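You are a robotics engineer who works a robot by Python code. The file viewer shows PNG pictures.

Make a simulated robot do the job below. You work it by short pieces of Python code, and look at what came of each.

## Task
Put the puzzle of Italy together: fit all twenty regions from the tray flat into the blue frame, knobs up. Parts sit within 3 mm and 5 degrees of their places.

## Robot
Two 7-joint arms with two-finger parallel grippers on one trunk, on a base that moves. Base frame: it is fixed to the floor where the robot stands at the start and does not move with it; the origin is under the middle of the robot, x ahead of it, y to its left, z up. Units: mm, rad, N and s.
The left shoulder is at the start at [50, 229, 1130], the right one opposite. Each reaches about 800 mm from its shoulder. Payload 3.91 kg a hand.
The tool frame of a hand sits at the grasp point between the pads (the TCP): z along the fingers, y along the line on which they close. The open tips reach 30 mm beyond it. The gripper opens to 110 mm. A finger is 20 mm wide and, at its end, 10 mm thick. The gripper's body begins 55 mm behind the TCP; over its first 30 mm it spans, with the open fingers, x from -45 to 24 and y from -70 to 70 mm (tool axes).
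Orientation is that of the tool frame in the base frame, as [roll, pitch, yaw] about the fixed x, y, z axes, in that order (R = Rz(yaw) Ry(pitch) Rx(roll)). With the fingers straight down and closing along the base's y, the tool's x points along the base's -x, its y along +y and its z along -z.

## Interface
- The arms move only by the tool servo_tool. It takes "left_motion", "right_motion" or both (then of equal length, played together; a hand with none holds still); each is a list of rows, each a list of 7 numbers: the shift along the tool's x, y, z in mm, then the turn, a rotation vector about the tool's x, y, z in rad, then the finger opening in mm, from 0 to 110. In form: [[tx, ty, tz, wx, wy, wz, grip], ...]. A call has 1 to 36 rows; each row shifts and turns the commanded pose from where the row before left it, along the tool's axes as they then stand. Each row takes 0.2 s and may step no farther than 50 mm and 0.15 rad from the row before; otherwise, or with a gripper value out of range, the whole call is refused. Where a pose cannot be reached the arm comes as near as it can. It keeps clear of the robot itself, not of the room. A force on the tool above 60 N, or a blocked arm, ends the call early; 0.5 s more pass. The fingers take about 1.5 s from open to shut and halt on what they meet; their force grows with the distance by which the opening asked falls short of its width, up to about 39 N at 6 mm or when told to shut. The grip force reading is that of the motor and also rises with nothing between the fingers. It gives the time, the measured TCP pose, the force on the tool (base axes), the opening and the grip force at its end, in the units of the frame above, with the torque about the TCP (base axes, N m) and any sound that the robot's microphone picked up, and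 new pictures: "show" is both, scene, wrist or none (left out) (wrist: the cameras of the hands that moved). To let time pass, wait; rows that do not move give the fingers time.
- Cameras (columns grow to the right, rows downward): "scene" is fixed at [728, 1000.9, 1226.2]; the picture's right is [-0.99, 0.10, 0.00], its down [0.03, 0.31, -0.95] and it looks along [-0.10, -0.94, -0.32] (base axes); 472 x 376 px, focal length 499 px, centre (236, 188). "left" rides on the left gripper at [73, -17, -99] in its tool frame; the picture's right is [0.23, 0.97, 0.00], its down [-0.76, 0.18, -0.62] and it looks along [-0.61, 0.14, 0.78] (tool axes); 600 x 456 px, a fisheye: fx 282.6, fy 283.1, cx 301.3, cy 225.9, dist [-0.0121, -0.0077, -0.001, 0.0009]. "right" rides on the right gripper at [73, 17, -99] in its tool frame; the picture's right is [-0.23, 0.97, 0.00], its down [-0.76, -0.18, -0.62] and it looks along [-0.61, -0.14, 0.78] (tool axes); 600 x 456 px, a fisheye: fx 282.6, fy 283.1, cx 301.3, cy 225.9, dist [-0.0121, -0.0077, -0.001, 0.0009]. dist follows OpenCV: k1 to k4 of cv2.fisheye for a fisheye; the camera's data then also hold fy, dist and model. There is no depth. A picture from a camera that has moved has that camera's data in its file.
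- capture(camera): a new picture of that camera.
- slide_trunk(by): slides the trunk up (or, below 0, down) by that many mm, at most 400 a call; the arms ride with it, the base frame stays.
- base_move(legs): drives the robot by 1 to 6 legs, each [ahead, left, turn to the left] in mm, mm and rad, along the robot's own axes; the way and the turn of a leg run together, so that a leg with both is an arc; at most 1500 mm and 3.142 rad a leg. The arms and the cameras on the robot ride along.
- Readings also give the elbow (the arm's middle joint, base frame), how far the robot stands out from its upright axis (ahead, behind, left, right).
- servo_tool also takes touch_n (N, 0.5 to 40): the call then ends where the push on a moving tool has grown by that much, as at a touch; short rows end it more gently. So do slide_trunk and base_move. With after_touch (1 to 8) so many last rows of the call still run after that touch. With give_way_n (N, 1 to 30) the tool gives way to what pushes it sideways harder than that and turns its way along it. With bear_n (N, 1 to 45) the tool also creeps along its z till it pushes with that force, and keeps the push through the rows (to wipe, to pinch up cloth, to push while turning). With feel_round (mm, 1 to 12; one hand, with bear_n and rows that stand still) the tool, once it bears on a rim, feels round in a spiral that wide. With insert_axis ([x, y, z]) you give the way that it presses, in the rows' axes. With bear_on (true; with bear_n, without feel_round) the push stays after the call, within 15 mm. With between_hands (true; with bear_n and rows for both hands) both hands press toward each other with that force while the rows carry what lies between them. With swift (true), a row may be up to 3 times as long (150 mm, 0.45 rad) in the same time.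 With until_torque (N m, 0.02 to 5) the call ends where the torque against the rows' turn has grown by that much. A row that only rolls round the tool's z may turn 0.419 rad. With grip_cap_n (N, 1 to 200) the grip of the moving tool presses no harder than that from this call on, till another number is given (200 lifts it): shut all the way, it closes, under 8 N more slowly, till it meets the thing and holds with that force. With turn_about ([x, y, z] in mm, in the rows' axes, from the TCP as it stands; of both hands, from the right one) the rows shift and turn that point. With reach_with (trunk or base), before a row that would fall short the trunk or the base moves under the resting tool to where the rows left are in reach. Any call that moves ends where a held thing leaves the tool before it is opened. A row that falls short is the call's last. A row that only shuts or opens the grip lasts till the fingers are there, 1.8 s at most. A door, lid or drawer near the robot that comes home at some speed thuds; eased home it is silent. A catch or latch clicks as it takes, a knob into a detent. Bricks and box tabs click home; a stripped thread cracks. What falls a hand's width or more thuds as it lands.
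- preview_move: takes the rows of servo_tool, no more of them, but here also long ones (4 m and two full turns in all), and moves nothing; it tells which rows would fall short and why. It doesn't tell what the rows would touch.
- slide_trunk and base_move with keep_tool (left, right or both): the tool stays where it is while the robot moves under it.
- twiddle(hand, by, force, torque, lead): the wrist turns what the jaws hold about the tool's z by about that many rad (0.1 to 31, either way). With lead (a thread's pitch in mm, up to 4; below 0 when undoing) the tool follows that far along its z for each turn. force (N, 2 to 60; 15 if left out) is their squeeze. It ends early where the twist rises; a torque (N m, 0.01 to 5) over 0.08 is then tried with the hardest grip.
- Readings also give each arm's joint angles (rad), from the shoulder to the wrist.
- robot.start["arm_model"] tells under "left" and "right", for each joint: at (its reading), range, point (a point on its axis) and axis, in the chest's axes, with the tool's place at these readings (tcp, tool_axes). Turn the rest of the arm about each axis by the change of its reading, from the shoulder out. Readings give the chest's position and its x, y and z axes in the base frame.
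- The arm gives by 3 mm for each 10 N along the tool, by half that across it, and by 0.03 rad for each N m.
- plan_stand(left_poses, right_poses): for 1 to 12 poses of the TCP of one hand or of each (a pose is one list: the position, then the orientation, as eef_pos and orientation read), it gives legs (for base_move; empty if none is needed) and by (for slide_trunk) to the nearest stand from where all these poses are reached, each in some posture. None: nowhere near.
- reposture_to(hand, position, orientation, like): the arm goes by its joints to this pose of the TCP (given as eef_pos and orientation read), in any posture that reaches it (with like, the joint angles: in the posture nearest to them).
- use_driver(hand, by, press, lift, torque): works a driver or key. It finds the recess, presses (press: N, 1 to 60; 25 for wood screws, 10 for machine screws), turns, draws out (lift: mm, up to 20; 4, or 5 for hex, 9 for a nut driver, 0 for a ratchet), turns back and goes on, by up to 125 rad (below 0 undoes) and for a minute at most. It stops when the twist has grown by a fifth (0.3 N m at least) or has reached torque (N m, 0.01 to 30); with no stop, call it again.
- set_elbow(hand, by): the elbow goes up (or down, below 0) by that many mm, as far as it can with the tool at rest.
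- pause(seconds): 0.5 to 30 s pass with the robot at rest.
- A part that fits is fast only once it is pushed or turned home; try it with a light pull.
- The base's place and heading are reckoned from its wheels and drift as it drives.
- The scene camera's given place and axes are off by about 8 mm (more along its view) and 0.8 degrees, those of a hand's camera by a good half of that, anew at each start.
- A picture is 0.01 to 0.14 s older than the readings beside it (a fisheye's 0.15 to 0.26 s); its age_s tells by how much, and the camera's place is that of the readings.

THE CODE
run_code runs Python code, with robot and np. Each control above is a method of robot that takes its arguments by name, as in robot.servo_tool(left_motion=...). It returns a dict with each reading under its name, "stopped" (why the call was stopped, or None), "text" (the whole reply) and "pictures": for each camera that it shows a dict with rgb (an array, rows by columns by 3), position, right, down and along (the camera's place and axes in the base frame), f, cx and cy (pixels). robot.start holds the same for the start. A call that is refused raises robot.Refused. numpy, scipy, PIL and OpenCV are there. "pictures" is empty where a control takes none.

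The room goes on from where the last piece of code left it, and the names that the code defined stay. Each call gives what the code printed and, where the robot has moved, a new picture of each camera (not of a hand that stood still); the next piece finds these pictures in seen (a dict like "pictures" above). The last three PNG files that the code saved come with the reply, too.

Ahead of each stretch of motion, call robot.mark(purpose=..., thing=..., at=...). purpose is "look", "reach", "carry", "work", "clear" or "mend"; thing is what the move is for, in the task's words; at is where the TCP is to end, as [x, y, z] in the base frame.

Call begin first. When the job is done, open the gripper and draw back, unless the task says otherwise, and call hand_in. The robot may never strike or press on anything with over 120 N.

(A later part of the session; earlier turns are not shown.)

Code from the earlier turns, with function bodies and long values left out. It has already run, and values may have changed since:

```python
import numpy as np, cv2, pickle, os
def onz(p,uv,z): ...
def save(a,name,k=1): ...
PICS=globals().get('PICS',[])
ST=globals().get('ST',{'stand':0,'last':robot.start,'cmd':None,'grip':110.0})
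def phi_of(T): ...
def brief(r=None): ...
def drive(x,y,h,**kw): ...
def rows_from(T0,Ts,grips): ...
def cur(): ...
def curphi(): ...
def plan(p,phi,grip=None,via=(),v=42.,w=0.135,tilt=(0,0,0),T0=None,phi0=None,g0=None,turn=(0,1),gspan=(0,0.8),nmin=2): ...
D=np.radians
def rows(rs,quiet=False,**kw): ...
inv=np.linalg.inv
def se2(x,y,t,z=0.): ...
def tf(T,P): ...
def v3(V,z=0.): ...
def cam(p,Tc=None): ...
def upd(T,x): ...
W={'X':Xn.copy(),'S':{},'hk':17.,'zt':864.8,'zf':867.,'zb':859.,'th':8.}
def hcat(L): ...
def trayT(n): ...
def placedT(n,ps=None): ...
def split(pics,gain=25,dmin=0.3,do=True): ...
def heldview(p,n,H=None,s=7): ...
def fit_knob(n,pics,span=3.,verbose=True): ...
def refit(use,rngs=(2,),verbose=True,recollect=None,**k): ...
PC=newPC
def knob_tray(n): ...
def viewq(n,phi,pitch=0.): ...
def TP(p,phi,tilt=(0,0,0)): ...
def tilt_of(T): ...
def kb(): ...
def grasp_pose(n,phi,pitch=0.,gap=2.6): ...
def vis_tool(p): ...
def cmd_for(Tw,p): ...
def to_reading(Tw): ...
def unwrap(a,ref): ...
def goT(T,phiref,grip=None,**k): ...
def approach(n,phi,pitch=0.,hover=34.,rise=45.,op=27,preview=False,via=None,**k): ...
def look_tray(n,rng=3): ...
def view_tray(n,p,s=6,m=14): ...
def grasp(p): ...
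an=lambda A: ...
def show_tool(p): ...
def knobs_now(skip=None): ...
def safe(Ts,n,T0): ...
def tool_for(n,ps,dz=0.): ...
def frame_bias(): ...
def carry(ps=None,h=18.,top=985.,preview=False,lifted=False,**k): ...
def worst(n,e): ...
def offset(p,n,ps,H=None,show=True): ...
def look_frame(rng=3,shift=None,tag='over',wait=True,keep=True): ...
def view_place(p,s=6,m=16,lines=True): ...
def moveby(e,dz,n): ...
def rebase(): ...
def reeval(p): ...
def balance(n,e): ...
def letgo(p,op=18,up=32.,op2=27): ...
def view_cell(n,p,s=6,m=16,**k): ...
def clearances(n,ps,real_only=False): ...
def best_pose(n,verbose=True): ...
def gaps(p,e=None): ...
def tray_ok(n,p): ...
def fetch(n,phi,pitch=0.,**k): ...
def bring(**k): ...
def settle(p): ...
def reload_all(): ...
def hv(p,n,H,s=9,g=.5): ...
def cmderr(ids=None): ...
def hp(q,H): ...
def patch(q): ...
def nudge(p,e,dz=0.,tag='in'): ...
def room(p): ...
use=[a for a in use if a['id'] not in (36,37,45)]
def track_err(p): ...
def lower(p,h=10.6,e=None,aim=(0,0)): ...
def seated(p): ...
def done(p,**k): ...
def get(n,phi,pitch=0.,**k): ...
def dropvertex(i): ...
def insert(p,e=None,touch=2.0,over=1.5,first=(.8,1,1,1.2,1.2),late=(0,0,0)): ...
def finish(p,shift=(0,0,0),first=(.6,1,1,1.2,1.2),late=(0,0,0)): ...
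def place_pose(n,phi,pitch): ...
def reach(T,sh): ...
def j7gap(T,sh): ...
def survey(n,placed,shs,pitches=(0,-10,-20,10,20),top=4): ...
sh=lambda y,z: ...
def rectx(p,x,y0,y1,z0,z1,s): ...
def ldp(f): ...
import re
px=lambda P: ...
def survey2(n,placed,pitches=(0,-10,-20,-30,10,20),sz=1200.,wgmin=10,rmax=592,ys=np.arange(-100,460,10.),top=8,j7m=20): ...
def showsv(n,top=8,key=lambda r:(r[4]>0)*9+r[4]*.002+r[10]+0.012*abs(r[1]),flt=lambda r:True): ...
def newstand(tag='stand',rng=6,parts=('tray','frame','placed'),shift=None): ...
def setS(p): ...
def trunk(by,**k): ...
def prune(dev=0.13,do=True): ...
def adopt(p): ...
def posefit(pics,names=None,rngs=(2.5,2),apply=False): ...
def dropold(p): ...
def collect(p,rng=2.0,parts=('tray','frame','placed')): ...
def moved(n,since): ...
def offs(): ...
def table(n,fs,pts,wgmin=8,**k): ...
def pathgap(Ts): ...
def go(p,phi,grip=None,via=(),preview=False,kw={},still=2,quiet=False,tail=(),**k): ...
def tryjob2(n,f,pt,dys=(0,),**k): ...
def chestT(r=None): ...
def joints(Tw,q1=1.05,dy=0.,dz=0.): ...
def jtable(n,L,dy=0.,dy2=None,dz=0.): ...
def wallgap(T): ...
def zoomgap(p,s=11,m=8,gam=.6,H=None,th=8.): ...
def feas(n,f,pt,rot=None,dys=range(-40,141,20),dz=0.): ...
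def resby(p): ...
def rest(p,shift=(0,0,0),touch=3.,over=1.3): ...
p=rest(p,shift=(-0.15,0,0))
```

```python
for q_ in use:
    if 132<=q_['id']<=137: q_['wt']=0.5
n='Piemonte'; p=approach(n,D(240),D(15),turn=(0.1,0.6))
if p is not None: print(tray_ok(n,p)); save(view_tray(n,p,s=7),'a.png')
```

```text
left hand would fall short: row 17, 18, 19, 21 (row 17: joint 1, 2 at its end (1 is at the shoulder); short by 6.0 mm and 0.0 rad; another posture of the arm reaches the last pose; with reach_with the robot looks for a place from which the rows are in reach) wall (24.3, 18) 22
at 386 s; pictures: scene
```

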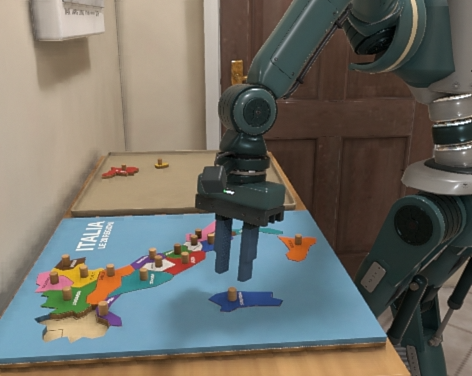

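```python
p0=cur()[:3,3]
def prev(n,f,pt,via=None,**k):
    Tg=to_reading(grasp_pose(n,D(f),D(pt))); Th=Tg.copy(); Th[2,3]+=30; p0=cur()[:3,3]; zc=max(Th[2,3]+22,952.)
    if via is None: via=[[p0[0],p0[1],zc+25]]*2+[[Th[0,3],Th[1,3],zc+10]]
    a=dict(via=via,still=1,tail=(5,3),turn=(0.12,0.93),gspan=(0.3,0.8)); a.update(k)
    t=goT(Tg,D(f),27,preview=True,**{**a,'tail':(5,3,10,10,10)}); return t[0][:130],t[1]
for f,pt in [(240,15),(235,15),(230,15),(240,10),(240,20)]:
    print(f,pt,prev(n,f,pt)); print('    ',prev(n,f,pt,via=[[p0[0],p0[1],975],[760,150,975],[800,-230,965]])); print('    ',prev(n,f,pt,via=[[p0[0],p0[1],975],[860,200,975],[880,-230,965]],turn=(.05,.4)))
```

```text
240 15 ('left hand would fall short: row 17, 18, 19, 21, 22, 23, 24 (row 17: joint 1, 2 at its end (1 is at the shoulder); short by 6.0 mm ', 25)
     ('every row is in reach wall (24.3, 18)', 25)
     ('every row is in reach wall (24.3, 18)', 25)
235 15 ('left hand would fall short: row 18, 19, 21, 22, 23, 24 (row 18: joint 1, 2 at its end (1 is at the shoulder); short by 32.0 mm and', 25)
     ('every row is in reach wall (26.9, 18)', 25)
     ('every row is in reach wall (26.9, 18)', 25)
230 15 ('left hand would fall short: row 18, 19, 21, 22, 23, 24 (row 18: joint 1, 2 at its end (1 is at the shoulder); short by 27.0 mm and', 25)
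     ('every row is in reach wall (29.8, 18)', 25)
     ('every row is in reach wall (29.8, 18)', 25)
240 10 ('left hand would fall short: row 18, 19, 20, 22, 23, 24 (row 18: joint 1 at its end (1 is at the shoulder); short by 30.0 mm and 0.', 25)
     ('every row is in reach wall (20.8, 18)', 25)
     ('every row is in reach wall (20.8, 18)', 25)
240 20 ('left hand would fall short: row 17, 18, 19, 21, 22, 23, 24 (row 17: joint 1, 2 at its end (1 is at the shoulder); short by 12.0 mm', 25)
     ('every row is in reach wall (27.7, 18)', 25)
     ('every row is in reach wall (27.7, 18)', 25)
at 386 s; pictures: scene
```

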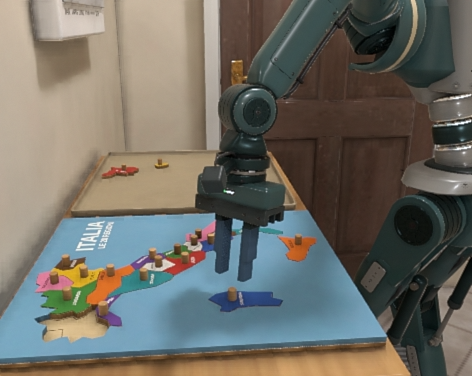

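```python
def j6path(Ts):
    S=se2(*W['S'][ST['stand']]); return [round(float(joints(S@T,q1=float(np.interp(T[1,3],[-250,-50,200,400],[1.0,.7,.65,1.0])))[0][5]),2) for T in Ts]
Tg=to_reading(grasp_pose(n,D(240),D(15))); Th=Tg.copy(); Th[2,3]+=38
for via,turn in (([[p0[0],p0[1],977]]*2+[[Th[0,3],Th[1,3],962]],(0.1,0.6)),([[p0[0]+30,p0[1],975],[850,250,975],[870,-230,965]],(.45,.85))):
    Ts,_=plan(Th[:3,3],D(240),27,via=via,turn=turn,tilt=tilt_of(Th)); print(j6path(Ts),prev(n,240,15,via=via,turn=turn))
```

```text
[0.67, 0.7, 0.69, 0.68, 0.68, 0.71, 0.78, 0.89, 1.01, 1.14, 1.27, 1.39, 1.51, 1.62, 1.71, 1.78, 1.81, 1.82, 1.79] ('left hand would fall short: row 17, 18, 19, 21, 22, 23, 24 (row 17: joint 1, 2 at its end (1 is at the shoulder); short by 6.0 mm ', 25)
[0.67, 0.71, 0.73, 0.74, 0.75, 0.77, 0.8, 0.88, 0.97, 1.08, 1.2, 1.33, 1.46, 1.6, 1.71, 1.79, 1.82, 1.82, 1.79] ('every row is in reach wall (24.3, 18)', 25)
at 386 s; pictures: scene
```

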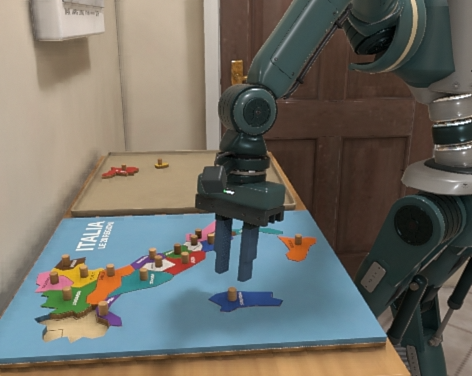

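```python
p=approach(n,D(240),D(15),via=[[p0[0]+30,p0[1],975],[850,250,975],[870,-230,965]],turn=(.45,.85))
if p is not None: print(tray_ok(n,p)); save(view_tray(n,p,s=7),'a.png')
```

```text
every row is in reach wall (24.3, 18) 22
t 391.0 p [ 884.5 -239.4  926.2] phi -119.55 zax [131. 229.] F [-0.3, -0.5, -0.7] M [0.0, 0.03, -0.02] open 27.3 0.1 q [1.145, 0.691, -0.836, 0.618, -2.374, 1.642, 1.911] elb [648.2, -66.6, 1124.3] stop None
  err [ 2.42  0.6  -1.07] [ 0.24 -0.18  0.35] rows 22
138 Pie over         n=  49 mad 0.13 out  0% tool-read [0.33 0.32 0.02] [ 0.04 -0.06  0.01]
Piemonte knob moved [-3.53  0.75] pics [138]
tray pose moved [-0.37 -0.35] -0.01 knob [-2.79 -3.03] pts 49
to go [ -4.86  -3.94 -28.84] [-0.14  0.13 -0.39]
tray fit 49 good 0.96
True
at 392 s; pictures: scene, left, a.png
```

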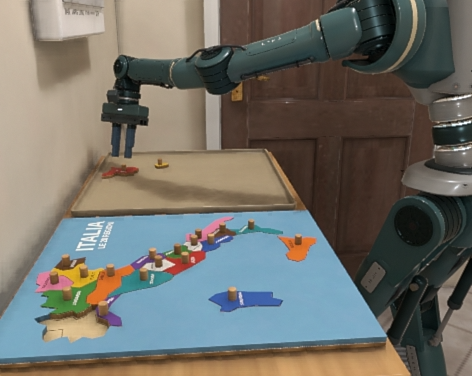

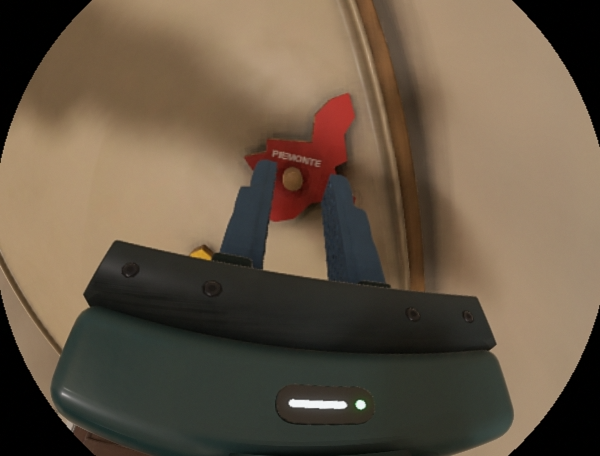

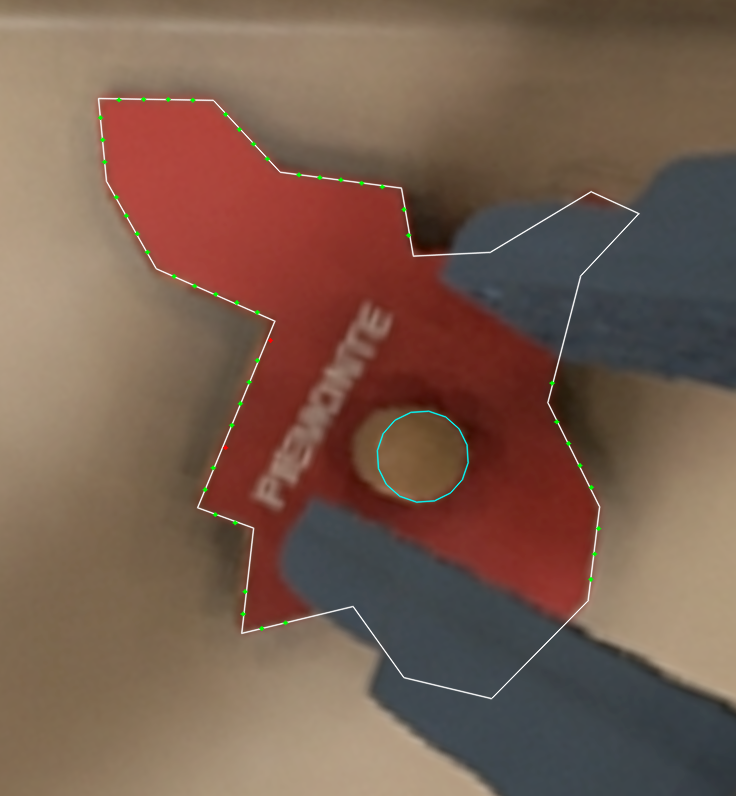

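```python
print(PC['Piemonte']['K'],PC['Liguria']['K'],PC['Aosta']['K']); rot=(-PC[n]['tray'][2]+np.pi)%(2*np.pi)-np.pi
Kl=tf(placedT('Liguria'),v3(PC['Liguria']['K']))[0]
def knobgap(T,K,o):
    P=np.array([(x,s*(o/2+y),z) for x in np.linspace(-10,10,11) for y in (0,3,6,10.3) for z in np.linspace(10,30,11) for s in(1,-1)]); Q=tf(T,P); Q=Q[Q[:,2]<K[2]+15.5]; return (np.linalg.norm(Q[:,:2]-K[:2],axis=1)-6).min()
for f in (235,240,245,250):
    B=place_pose(n,D(f),D(15)); print(f,[round(knobgap(B,Kl,o),1) for o in (10.5,18)],round(wallgap(grasp_pose(n,D(f),D(15))),1),viewq(n,D(f),D(15)))
```

```text
[866.33 451.09] [842.61 428.41] [901.03 457.11]
235 [np.float64(6.0), np.float64(3.5)] 29.6 (np.float64(0.7414965986394558), np.float64(0.23604871471704927))
240 [np.float64(6.2), np.float64(4.5)] 27.0 (np.float64(0.7551020408163265), np.float64(0.22298938482402203))
245 [np.float64(6.8), np.float64(5.9)] 24.8 (np.float64(0.7687074829931972), np.float64(0.21291097824589073))
250 [np.float64(7.8), np.float64(7.7)] 23.0 (np.float64(0.7278911564625851), np.float64(0.23129734162243848))
at 392 s; pictures: none, as the robot has not moved
```

```python
ST['job']['phi']=D(244); a=view_tray(n,p,s=6); q=grasp(p)
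if q is not None:
    save(hcat([a,heldview(q,n,s=7)]),'a.png'); refit(use,(2,),recollect=use[-2:],verbose=2,it=4); split(use); prune(); rebase()
    print(carry(best_pose(n),preview=True))
```

```text
t 393.4 p [ 880.3 -243.1  898.4] phi -116.06 zax [115. 236.] F [0.2, 0.4, -0.4] M [0.0, -0.01, -0.02] open 27.3 0.1 q [1.136, 0.635, -0.841, 0.513, -2.381, 1.578, 1.951] elb [643.7, -80.5, 1118.6] stop None
  err [ 2.54  1.12 -0.03] [ 0.33 -0.18  0.25] rows 8
t 394.3 p [ 880.2 -243.6  898.3] phi -116.06 zax [116. 235.] F [0.6, -0.2, 0.6] M [-0.01, 0.01, 0.0] open 10.7 38.9 q [1.136, 0.635, -0.841, 0.511, -2.381, 1.578, 1.951] elb [646.7, -82.6, 1120.7] stop None
139 Pie grip         n=   0 mad 0.00 out  0% tool-read [0. 0. 0.] [0. 0. 0.]
held n=89 mad 0.13 d [ 0.83 -0.32  0.33] [ 0.01 -0.05  0.57] sd [0.03 0.04 0.14] [0.16 0.15 0.05]
knob in tool [-2.86  0.14  2.63]
138 Pie over         n=  49 mad 0.14 out  2% tool-read [0.33 0.3  0.02] [ 0.02 -0.02  0.01]
139 Pie grip         n=   0 mad 0.00 out  0% tool-read [-0.  0.  0.] [ 0. -0.  0.]
X [ 1.86  0.3  -3.81] [-0.   -0.35 -0.1 ] {'zt': 864.22, 'zf': 866.05, 'zb': 858.26, 'th': 8.89, 'dp': 0.62, 'dw': 0.25}
held n=87 mad 0.14 d [ 0.38 -0.18  0.16] [-0.02 -0.05  0.56] sd [0.03 0.04 0.1 ] [0.11 0.11 0.05]
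aim [-0.03 -0.15] 0.03 deg {'wall': np.float64(0.77), 'Lombardia': np.float64(1.37), 'Liguria': np.float64(1.17), 'Emilia': np.float64(0.73), 'Aosta*': np.float64(1.28)}
every row is in reach wall (27.3, 0) 24 clear of knobs (np.float64(3.2), 20, np.float64(3.2), np.float64(0.3)) top z 975
None
at 394 s; pictures: scene, left, a.png
```

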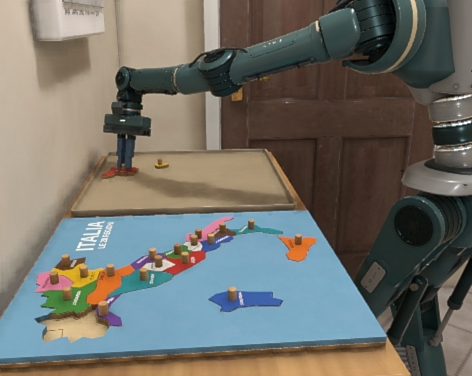

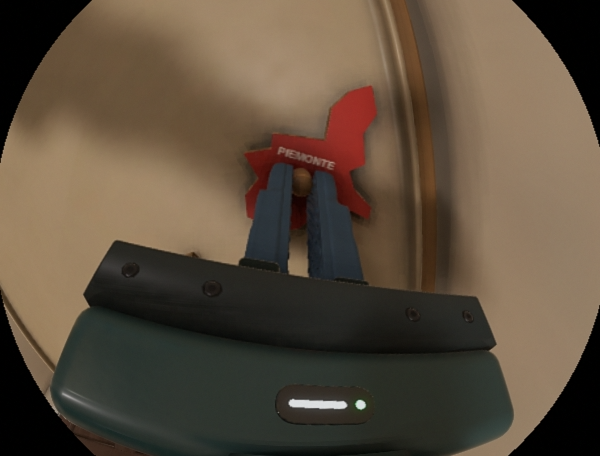

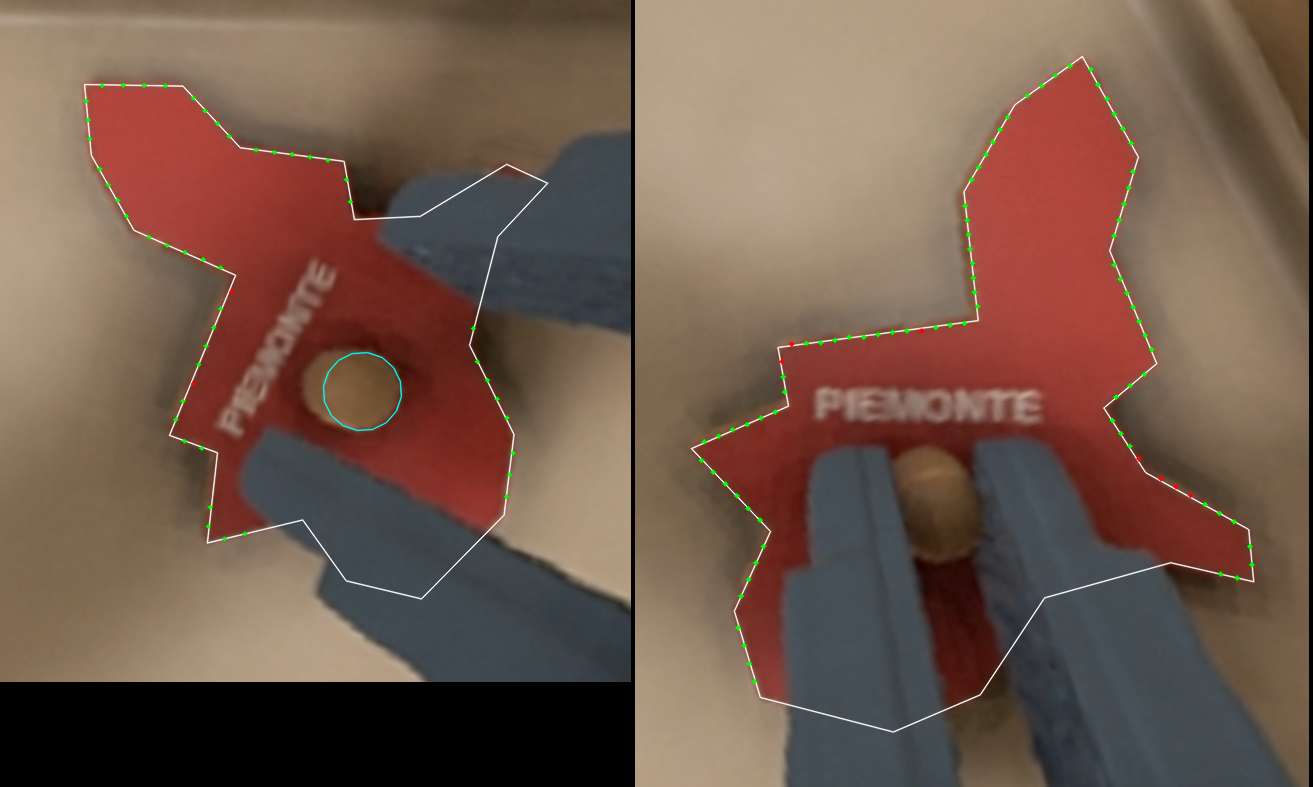

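```python
ps=best_pose(n,False)
for d in (0,5,10,15,20):
    print(d,end=' '); carry(ps+np.array([.85,.53,0])*d,preview=True,h=0.)
B=tool_for(n,ps)
for dy in (0,40,80):
    print(dy,[(q1,joints(B,q1,dy)[0].round(2).tolist(),round(joints(B,q1,dy)[1])) for q1 in (1.2,1.5)])
```

```text
0 every row is in reach wall (27.3, 0) 24 clear of knobs (np.float64(2.0), 19, np.float64(2.0), np.float64(0.5)) top z 974
5 every row is in reach wall (27.3, 0) 24 clear of knobs (np.float64(6.1), 18, np.float64(5.9), np.float64(6.1)) top z 974
10 left hand would fall short: row 20 (row 20: the arm is stretched; short by 6.0 mm and 0.0 rad; the last pose is in reach with the trunk moved by -50.0 mm; with reach_with the robot looks for a place from which the rows are in reach) wall (27.2, 0) 24 clear of knobs (np.float64(10.4), 18, np.float64(10.4), np.float64(6.2)) top z 974
15 left hand would fall short: row 19, 20, 23 (row 19: joint 3 at its end (1 is at the shoulder); short by 4.0 mm and 0.0 rad; the last pose is in reach with the trunk moved by -50.0 mm; with reach_with the robot looks for a place from which the rows are in reach) wall (26.2, 14) 24 clear of knobs (np.float64(12.8), 18, np.float64(7.5), np.float64(12.8)) top z 974
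20 left hand would fall short: row 19, 20, 23 (row 19: joint 3 at its end (1 is at the shoulder); short by 12.0 mm and 0.0 rad; the last pose is in reach with the trunk moved by -100.0 mm; with reach_with the robot looks for a place from which the rows are in reach) wall (22.9, 14) 24 clear of knobs (np.float64(12.8), 18, np.float64(12.0), np.float64(12.8)) top z 974
0 [(1.2, [1.2, 1.71, -3.13, 0.47, 0.68, 0.91, -0.97], 60), (1.5, [1.5, 1.75, -3.35, 0.44, 0.54, 0.93, -0.89], 19)]
40 [(1.2, [1.2, 1.91, -2.43, 0.76, -0.26, 0.76, -0.59], 0), (1.5, [1.5, 2.03, -2.28, 0.76, -0.82, 0.85, -0.39], 0)]
80 [(1.2, [1.2, 2.01, -2.18, 0.98, -0.69, 0.7, -0.3], 0), (1.5, [1.5, 2.1, -2.12, 0.98, -1.12, 0.83, -0.14], 0)]
at 394 s; pictures: scene
```

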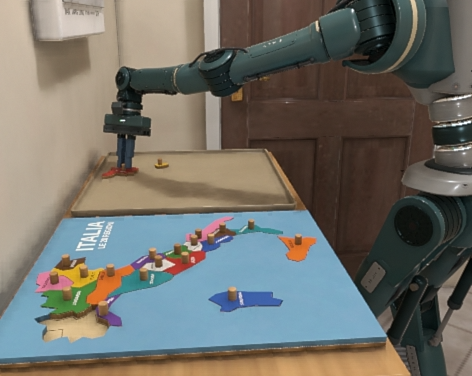

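```python
def carry_drive(dy,h=36.,top=990.,preview=False,**k):
    J=ST['job']; n=J['n']; ps=best_pose(n,False); J['ps']=ps; rot=J.get('rot',(-PC[n]['tray'][2]+np.pi)%(2*np.pi)-np.pi); J['phi2']=J['phi']+rot
    T=to_reading(tool_for(n,ps,h)); goal=T[:3,3].copy(); T[1,3]-=dy; p0=cur()[:3,3]; p1=T[:3,3]
    a=dict(via=[[p0[0],p0[1],top-20],[p0[0],p0[1],top],[p1[0],p1[1]-60,top]],turn=(.14,.9)); a.update(k); ph=unwrap(phi_of(T),J['phi2'])
    Ts,_=plan(p1,ph,0,tilt=tilt_of(T),**a); T2=T.copy(); T2[1,3]+=dy; sf=safe(Ts+[upd(T,np.r_[0,dy*s,0,0,0,0]) for s in np.linspace(.1,1,10)],n,cur()); txt,nr=goT(T,ph,0,preview=True,still=0,**a); print(txt,nr,'clear of knobs',sf,'wall after',pathgap([T2]))
    if preview or not txt.startswith('every') or sf[0]<3: return None
    robot.mark(purpose='carry',thing=n,at=[float(v) for v in goal-[0,0,h]])
    r=goT(T,ph,0,still=0,**a)
    if r['stopped']: return None
    bx,by,bh=ST['last']['robot x, y, heading']; r=drive(bx,by+dy,bh); brief(r); print(r['robot x, y, heading'])
    p=newstand(n[:3]+' stand'); use.append(p); reeval(p); return p
p=carry_drive(45.)
if p is not None: save(view_place(p,m=30,s=5),'b.png')
```

```text
every row is in reach wall (27.2, 0) 19 clear of knobs (np.float64(13.0), 18, np.float64(-13.5), np.float64(13.0)) wall after (42.0, 0)
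t 398.5 p [855.9 405.6 937.1] phi -175.93 zax [262.  22.] F [-0.1, -1.2, 0.2] M [0.01, -0.06, 0.0] open 10.7 39.5 q [1.318, 2.08, -2.087, 0.878, -0.867, 0.864, -0.309] elb [555.9, 298.5, 1241.5] stop None
  err [-0.71 -1.35  0.1 ] [ 0.24 -0.1   0.68] rows 19
t 399.9 p [856.  450.3 938.9] phi -176.56 zax [264.  21.] F [0.1, 0.2, -0.8] M [0.01, 0.02, -0.01] open 10.7 38.8 q [1.321, 2.08, -2.087, 0.876, -0.869, 0.866, -0.319] elb [550.6, 341.3, 1241.5] stop None
[151.0, 17.4, -1.052]
140 Pie stand        n= 316 mad 0.20 out  2% tool-read [-0.63 -1.59 -0.57] [ 0.12 -0.1   0.  ]
S [-0.53 -1.58] -0.08 deg shift at tool [ 0.21 -2.97 -0.56]
held n=84 mad 0.25 d [-0.15  0.07  0.2 ] [-0.08 -0.07 -0.14] sd [0.04 0.03 0.09] [0.11 0.11 0.05]
to add: dx 0.80 dy 0.66 dth -0.03 deg, height 36.38, worst edge 1.03
at 400 s; pictures: scene, right, left, b.png
```

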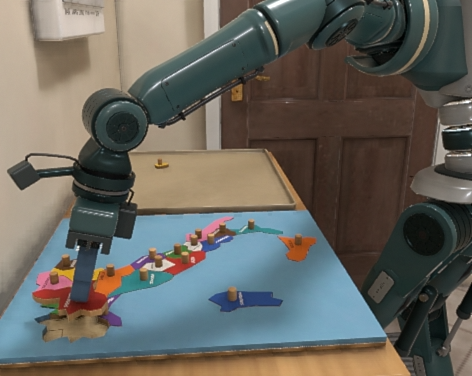

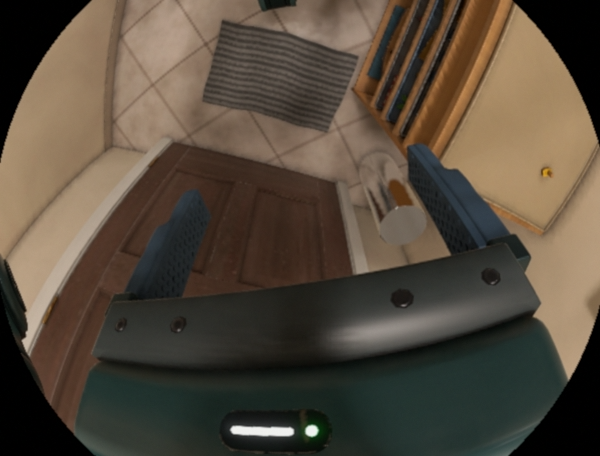

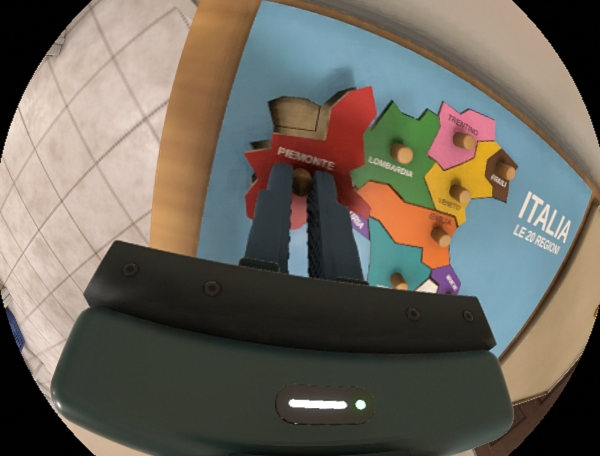

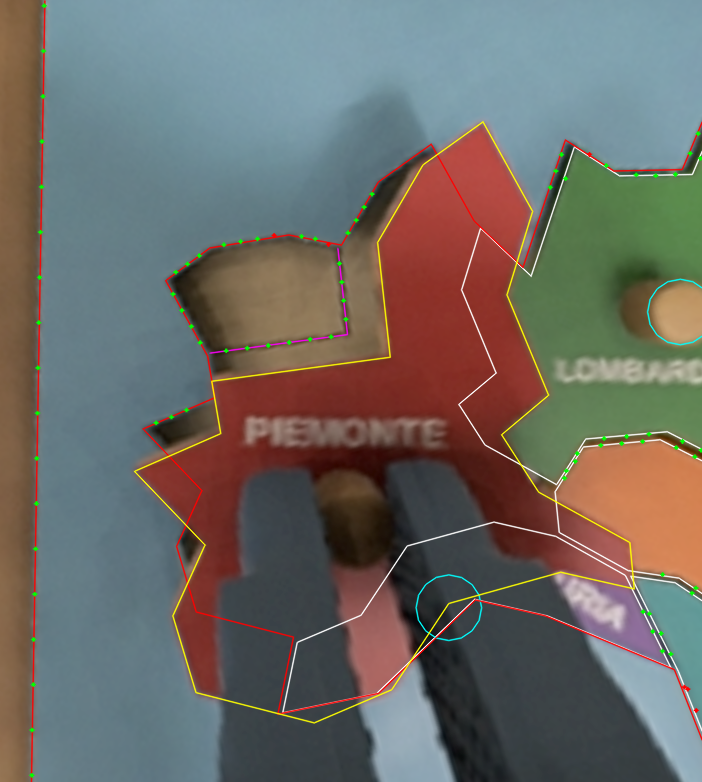

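```python
refit(use,(2,),recollect=use[-1:],verbose=1,it=4); rebase(); ST['job']['ps']=best_pose(n); reeval(p)
e=p['e'].copy(); was=e.copy(); T=moveby(e+[0.1,0.1,0,0],12.-e[3],n); p0=cur()[:3,3]
goT(T,curphi(),0,via=[[T[0,3],T[1,3],p0[2]-6]],v=5.,still=1,quiet=True,tail=(2.5,1.5)); p=look_frame(tag='low'); print('got',(was-p['e']).round(2)); room(p); save(zoomgap(p,s=9),'a.png')
```

```text
140 Pie stand        n= 316 mad 0.17 out  2% tool-read [-0.  -0.  -0.5] [ 0.11 -0.03  0.  ]
X [ 1.85  0.3  -3.81] [-0.   -0.35 -0.1 ] {'zt': 864.22, 'zf': 866.05, 'zb': 858.26, 'th': 8.89, 'dp': 0.62, 'dw': 0.25}
held n=87 mad 0.14 d [ 0.38 -0.2   0.16] [-0.02 -0.05  0.56] sd [0.03 0.04 0.1 ] [0.11 0.11 0.05]
aim [-0.03 -0.16] 0.04 deg {'wall': np.float64(0.77), 'Lombardia': np.float64(1.37), 'Liguria': np.float64(1.17), 'Emilia': np.float64(0.75), 'Aosta*': np.float64(1.28)}
held n=83 mad 0.25 d [-0.14  0.07  0.2 ] [-0.08 -0.07 -0.14] sd [0.04 0.03 0.09] [0.11 0.11 0.05]
to add: dx 0.75 dy 0.65 dth -0.03 deg, height 36.43, worst edge 0.98
141 Pie low          n= 305 mad 0.19 out  2% tool-read [0.68 1.38 0.14] [ 0.06 -0.13 -0.01]
held n=87 mad 0.22 d [-0.09 -0.03  0.16] [ 0.01  0.02 -0.18] sd [0.03 0.04 0.09] [0.11 0.11 0.05]
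to add: dx 0.05 dy -0.60 dth 0.01 deg, height 11.77, worst edge 0.61
got [ 0.7   1.25 -0.   24.66]
room {'wall': 0.4, 'Lombardia': 1.71, 'Liguria': 1.54, 'Emilia': 1.36, 'Aosta*': 0.75}
at 403 s; pictures: scene, left, a.png
```

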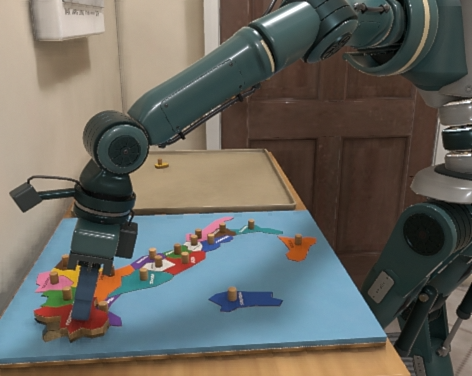

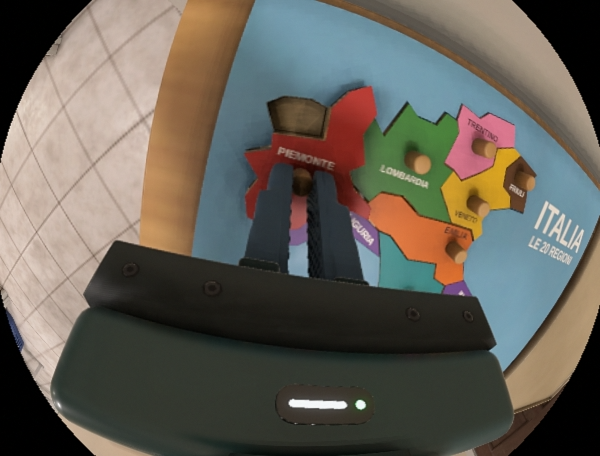

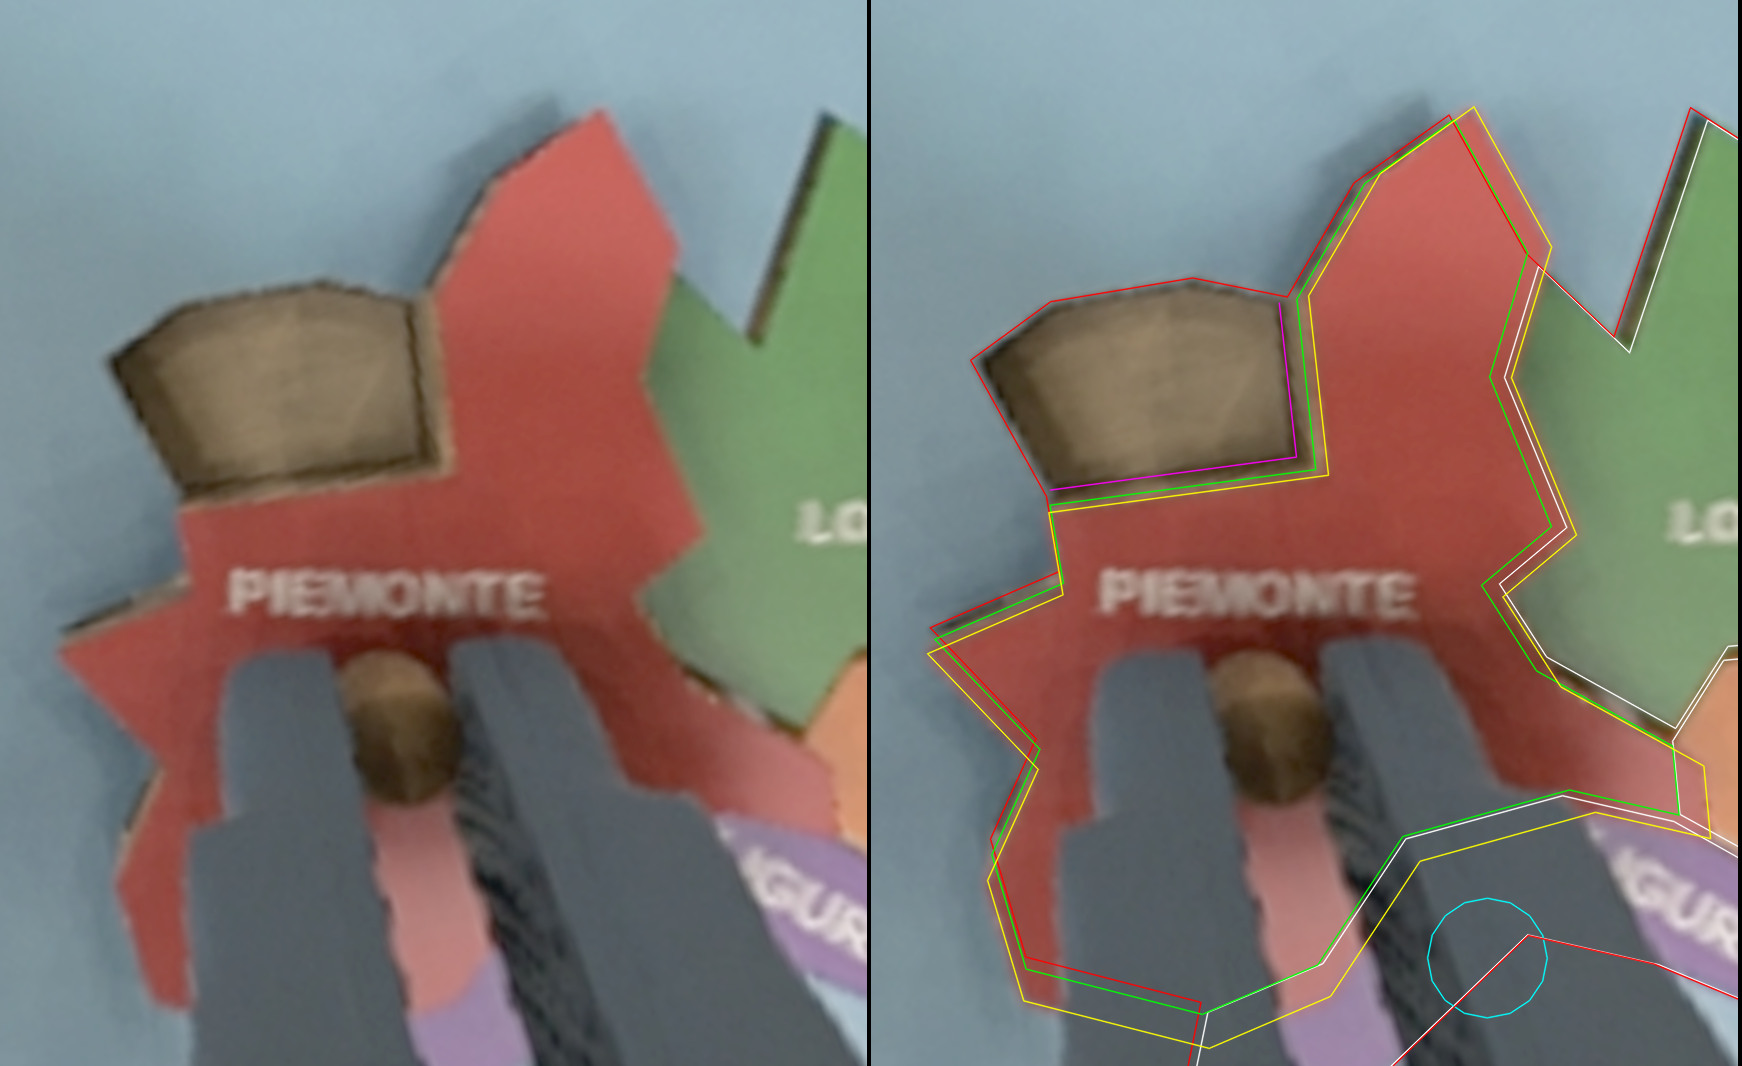

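```python
p=finish(p,shift=(0.0,-0.35,0),first=(.8,1,1,1,1.2))
if seated(p): q=done(p)
```

```text
t 405.6 p [855.3 453.1 901.5] phi -176.56 zax [264.  21.] F [-0.6, -0.1, 0.2] M [-0.03, -0.04, 0.01] open 10.7 38.9 q [1.475, 2.035, -2.262, 0.799, -0.84, 0.826, -0.361] elb [558.5, 341.0, 1216.1] stop stopped in row 11 (left hand): the force on the tool changed by as much as was asked; the commanded pose now lies on the row's line, as far along as the tool got
142 Pie in           n= 306 mad 0.17 out  3% tool-read [ 1.33  0.75 -0.4 ] [ 0.12 -0.1  -0.04]
to add: dx 0.18 dy -0.53 dth -0.09 deg, height 0.07 (-0.3..0.4), worst edge 0.62
held n=73 mad 0.22 d [-0.01  0.06  1.4 ] [ 0.13 -0.16 -0.24] sd [0.04 0.04 0.2 ] [0.36 0.44 0.06]
gaps {'wall': 0.35, 'Lombardia': 1.88, 'Liguria': 1.33, 'Emilia': 1.31}
room {'wall': 0.35, 'Lombardia': 1.88, 'Liguria': 1.33, 'Emilia': 1.31, 'Aosta*': 0.79}
SEATED
143 Pie left         n= 376 mad 0.18 out  2% tool-read [1.09 0.55 0.34] [ 0.13 -0.05  0.03]
Piemonte lies off by [-0.44  0.16] -0.23 deg worst edge 0.62 pts 46 None
143 Pie left         n= 376 mad 0.16 out  2% tool-read [ 0.28 -0.13  0.35] [ 0.13 -0.03  0.04]
X [ 1.85  0.31 -3.79] [-0.   -0.35 -0.09] {'zt': 864.21, 'zf': 866.03, 'zb': 858.24, 'th': 8.9, 'dp': 0.62, 'dw': 0.25}
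{'Sic': (-0.2, 0.4, -0.1), 'Pug': (0.2, -0.7, -0.1), 'Cam': (-0.1, -0.5, 0.3), 'Laz': (-0.4, 0.3, -0.0), 'Mol': (-0.8, 0.4, -1.3), 'Abr': (-0.2, 0.8, 0.6), 'Mar': (0.4, 0.1, -0.4), 'Umb': (-1.4, -0.0, -0.4), 'Tos': (-0.2, 0.3, 0.2), 'Bas': (0.5, -0.4, 0.5), 'Cal': (0.4, 0.2, 0.2), 'Emi': (-0.3, 0.2, 0.2), 'Ven': (0.3, -0.3, 0.2), 'Fri': (0.5, 0.3, -0.7), 'Lig': (-0.4, 0.1, -0.1), 'Tre': (0.2, -0.3, -0.1), 'Lom': (-0.3, -0.9, -0.1), 'Sar': (0.2, -0.4, 0.1), 'Pie': (-0.5, 0.2, -0.3)}
at 408 s; pictures: scene, left, a.png, b.png
```

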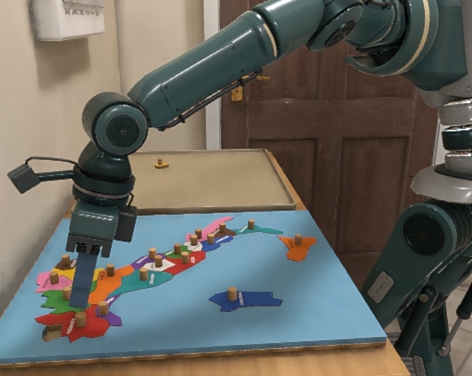

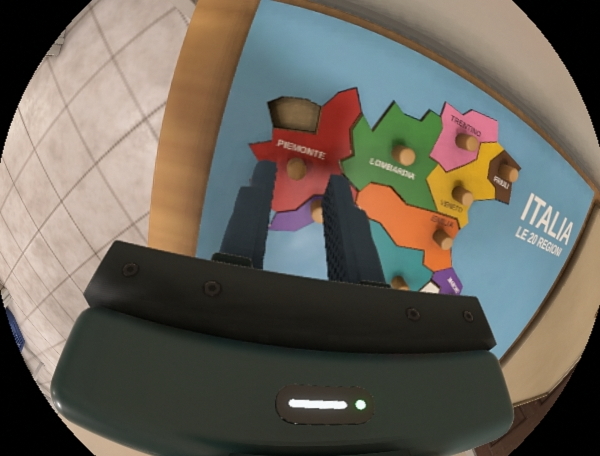

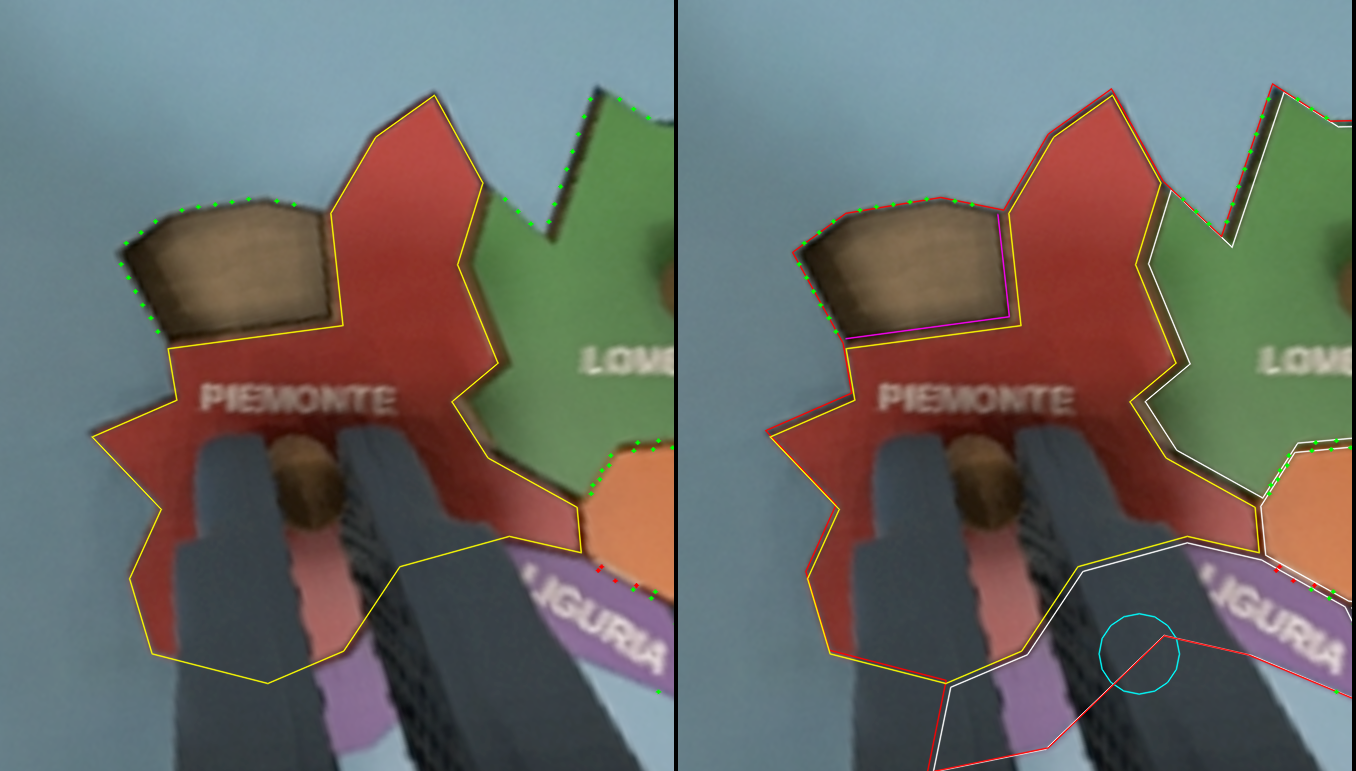

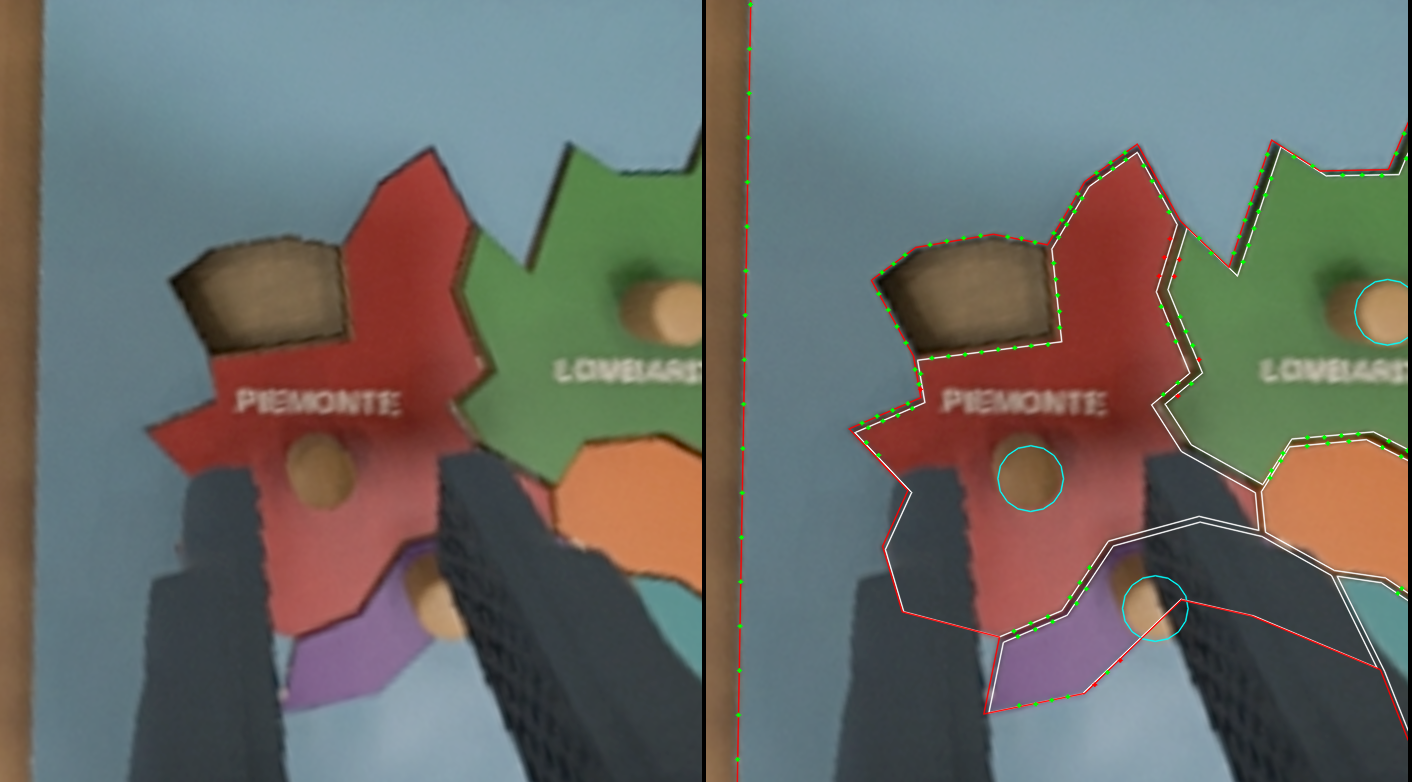

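```python
n='Aosta'; ims=[]
for k in (79,80,111,131):
    q_=PICS[k]; ims.append(heldview({**q_,'Tc':q_['Tc']},n,H=inv(q_['Tc'])@trayT(n),s=9) if 'hobs' not in q_ else heldview({a:b for a,b in q_.items() if a!='hobs'},n,H=inv(q_['Tc'])@trayT(n),s=9))
save(hcat(ims),'a.png'); print(PC[n]['tray'],knob_tray(n),PC[n]['K']); fit_knob(n,[PICS[79],PICS[80],PICS[131]],span=3); print(PC[n]['K'],knob_tray(n)); best_pose(n)
save(hcat([view_tray(n,PICS[k],s=8) for k in (79,80,111,131)]),'b.png')
```

```text
[ 804.25 -278.89    1.9 ] [ 795.42 -278.  ] [901.12 457.08]
Aosta knob moved [-0.92  0.68] pics [80, 79, 131]
[900.2  457.76] [ 795.07 -279.08]
aim [-0.39 -0.18] -0.55 deg {'wall': np.float64(0.87), 'Piemonte': np.float64(0.92)}
at 408 s; pictures: a.png, b.png
```

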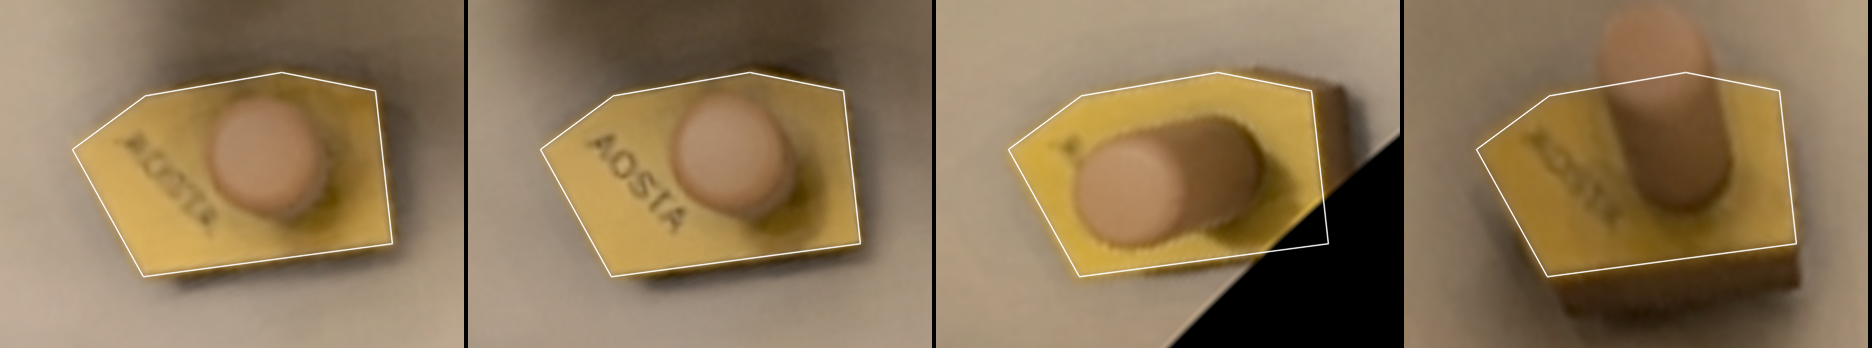

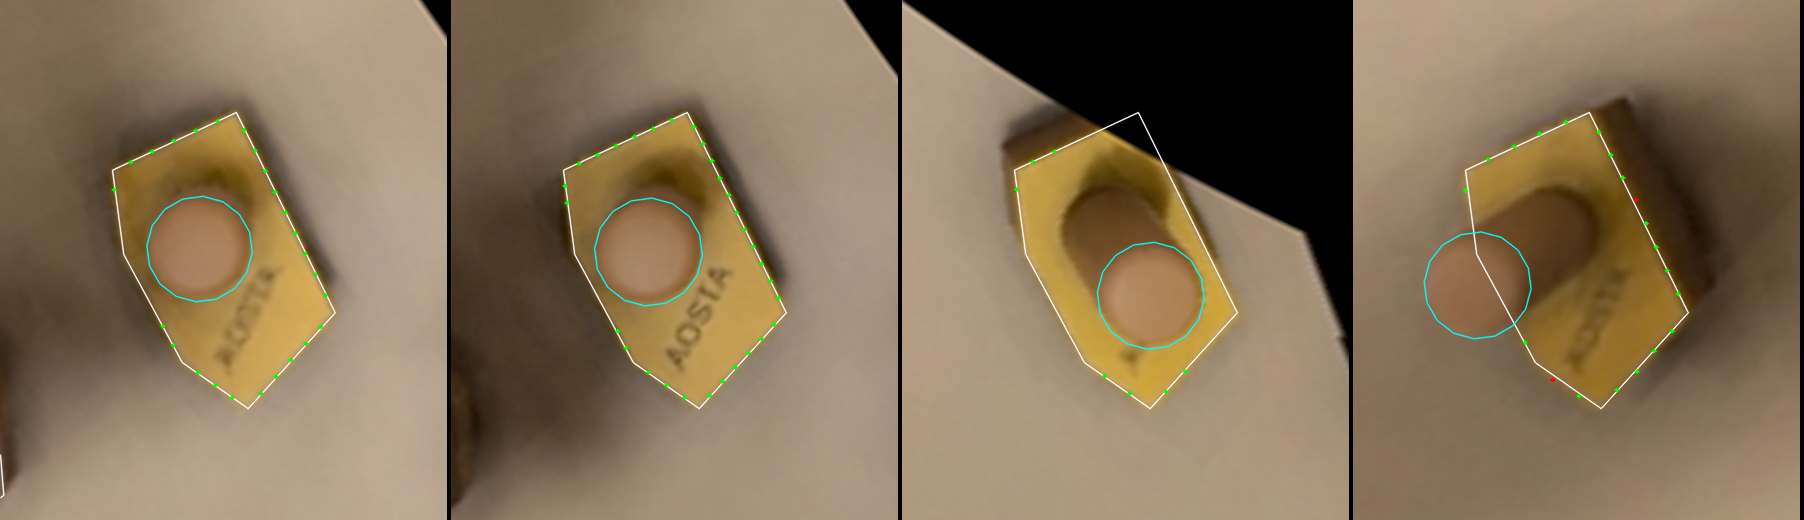

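```python
def feas2(n,f,pt,rot=None,dys=range(0,361,40)):
    A=to_reading(grasp_pose(n,D(f),D(pt))); B=to_reading(place_pose(n,D(f),D(pt))); r0=(-PC[n]['tray'][2]+np.pi)%(2*np.pi)-np.pi; rot=r0+(0 if rot is None else rot*2*np.pi); out=''
    for dy in dys:
        T0=cur(); ph0=curphi(); Ts=[]; pa=A[:3,3]; pb=B[:3,3]-[0,dy,0]; ta=tilt_of(A); up=np.array([0,0,60.]); p0=T0[:3,3]+[-40,0,30]
        for s in np.linspace(0,1,9)[1:]: Ts.append(TP(p0+(pa+up-p0)*s,ph0+(D(f)-ph0)*s,tilt_of(T0)*(1-s)+ta*s))
        for z in (40,20,-2,30): Ts.append(TP(pa+[0,0,z],D(f),ta))
        for s in np.linspace(0,1,13): Ts.append(TP(pa+up+(pb-pa)*s,D(f)+rot*min(1,s*1.1),ta))
        for z in (45,30,15,-2): Ts.append(TP(pb+[0,0,z],D(f)+rot,ta))
        t=robot.preview_move(left_motion=rows_from(T0,Ts,[27]*len(Ts)))['text']
        if t.startswith('every'): out+=' %d'%dy
        else:
            rws=[int(v) for v in re.search(r'short: row ([\d, ]+)',t).group(1).replace(',',' ').split()]; out+=' '+('P' if min(rws)<15 else '')+('F' if max(rws)>=15 else '')
    Bw=place_pose(n,D(f),D(pt)); Kp=tf(placedT('Piemonte'),v3(PC['Piemonte']['K']))[0]
    print(n,f,pt,'place %.0f'%(f+np.degrees(rot)),'wall %.0f'%wallgap(Bw),'knob %.1f'%knobgap(Bw,Kp,18),'seen %.2f err %.2f'%viewq(n,D(f),D(pt)),'|',out)
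for f,pt in [(100,-12),(110,-12),(110,-15),(120,-12),(120,-15),(130,-12),(130,-15)]: feas2('Aosta',f,pt)
for f,pt in [(100,-12),(100,-15),(90,-15)]: feas2('Aosta',f,pt,1,dys=range(0,161,20))
# floor to the left of the robot
for k,uv in ((89,(505,340)),(89,(465,255)),(137,(20,375)),(137,(5,300))): print(k,onz(cam(PICS[k]),[uv],0.).round())
```

```text
Aosta 100 -12 place -9 wall 38 knob 18.5 seen 0.43 err 0.63 |  F F F F F F 240 280 320 360
Aosta 110 -12 place 1 wall 43 knob 20.2 seen 0.35 err 0.78 |  F F F F 160 200 240 280 320 360
Aosta 110 -15 place 1 wall 48 knob 20.0 seen 0.39 err 0.67 |  PF PF PF PF P P P P P P
Aosta 120 -12 place 11 wall 34 knob 21.8 seen 0.37 err 0.77 |  F F F 120 160 200 240 280 320 360
Aosta 120 -15 place 11 wall 38 knob 21.7 seen 0.37 err 0.77 |  PF PF P P P P P P P P
Aosta 130 -12 place 21 wall 26 knob 20.0 seen 0.30 err 1.02 |  F F 80 120 160 200 240 280 320 360
Aosta 130 -15 place 21 wall 30 knob 19.8 seen 0.33 err 0.93 |  PF P P P P P P P P P
Aosta 100 -12 place 351 wall 38 knob 18.5 seen 0.43 err 0.63 |  F F 40 60 80 100 120 140 160
Aosta 100 -15 place 351 wall 43 knob 18.3 seen 0.48 err 0.52 |  PF P P P P P P P P
Aosta 90 -15 place 341 wall 34 knob 15.9 seen 0.43 err 0.63 |  F F 40 60 80 100 120 140 160
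89 [[-1837.  2378.     0.]]
89 [[-419. 1064.    0.]]
137 [[-6395.  -261.     0.]]
137 [[-2669.   686.     0.]]
at 408 s; pictures: scene
```

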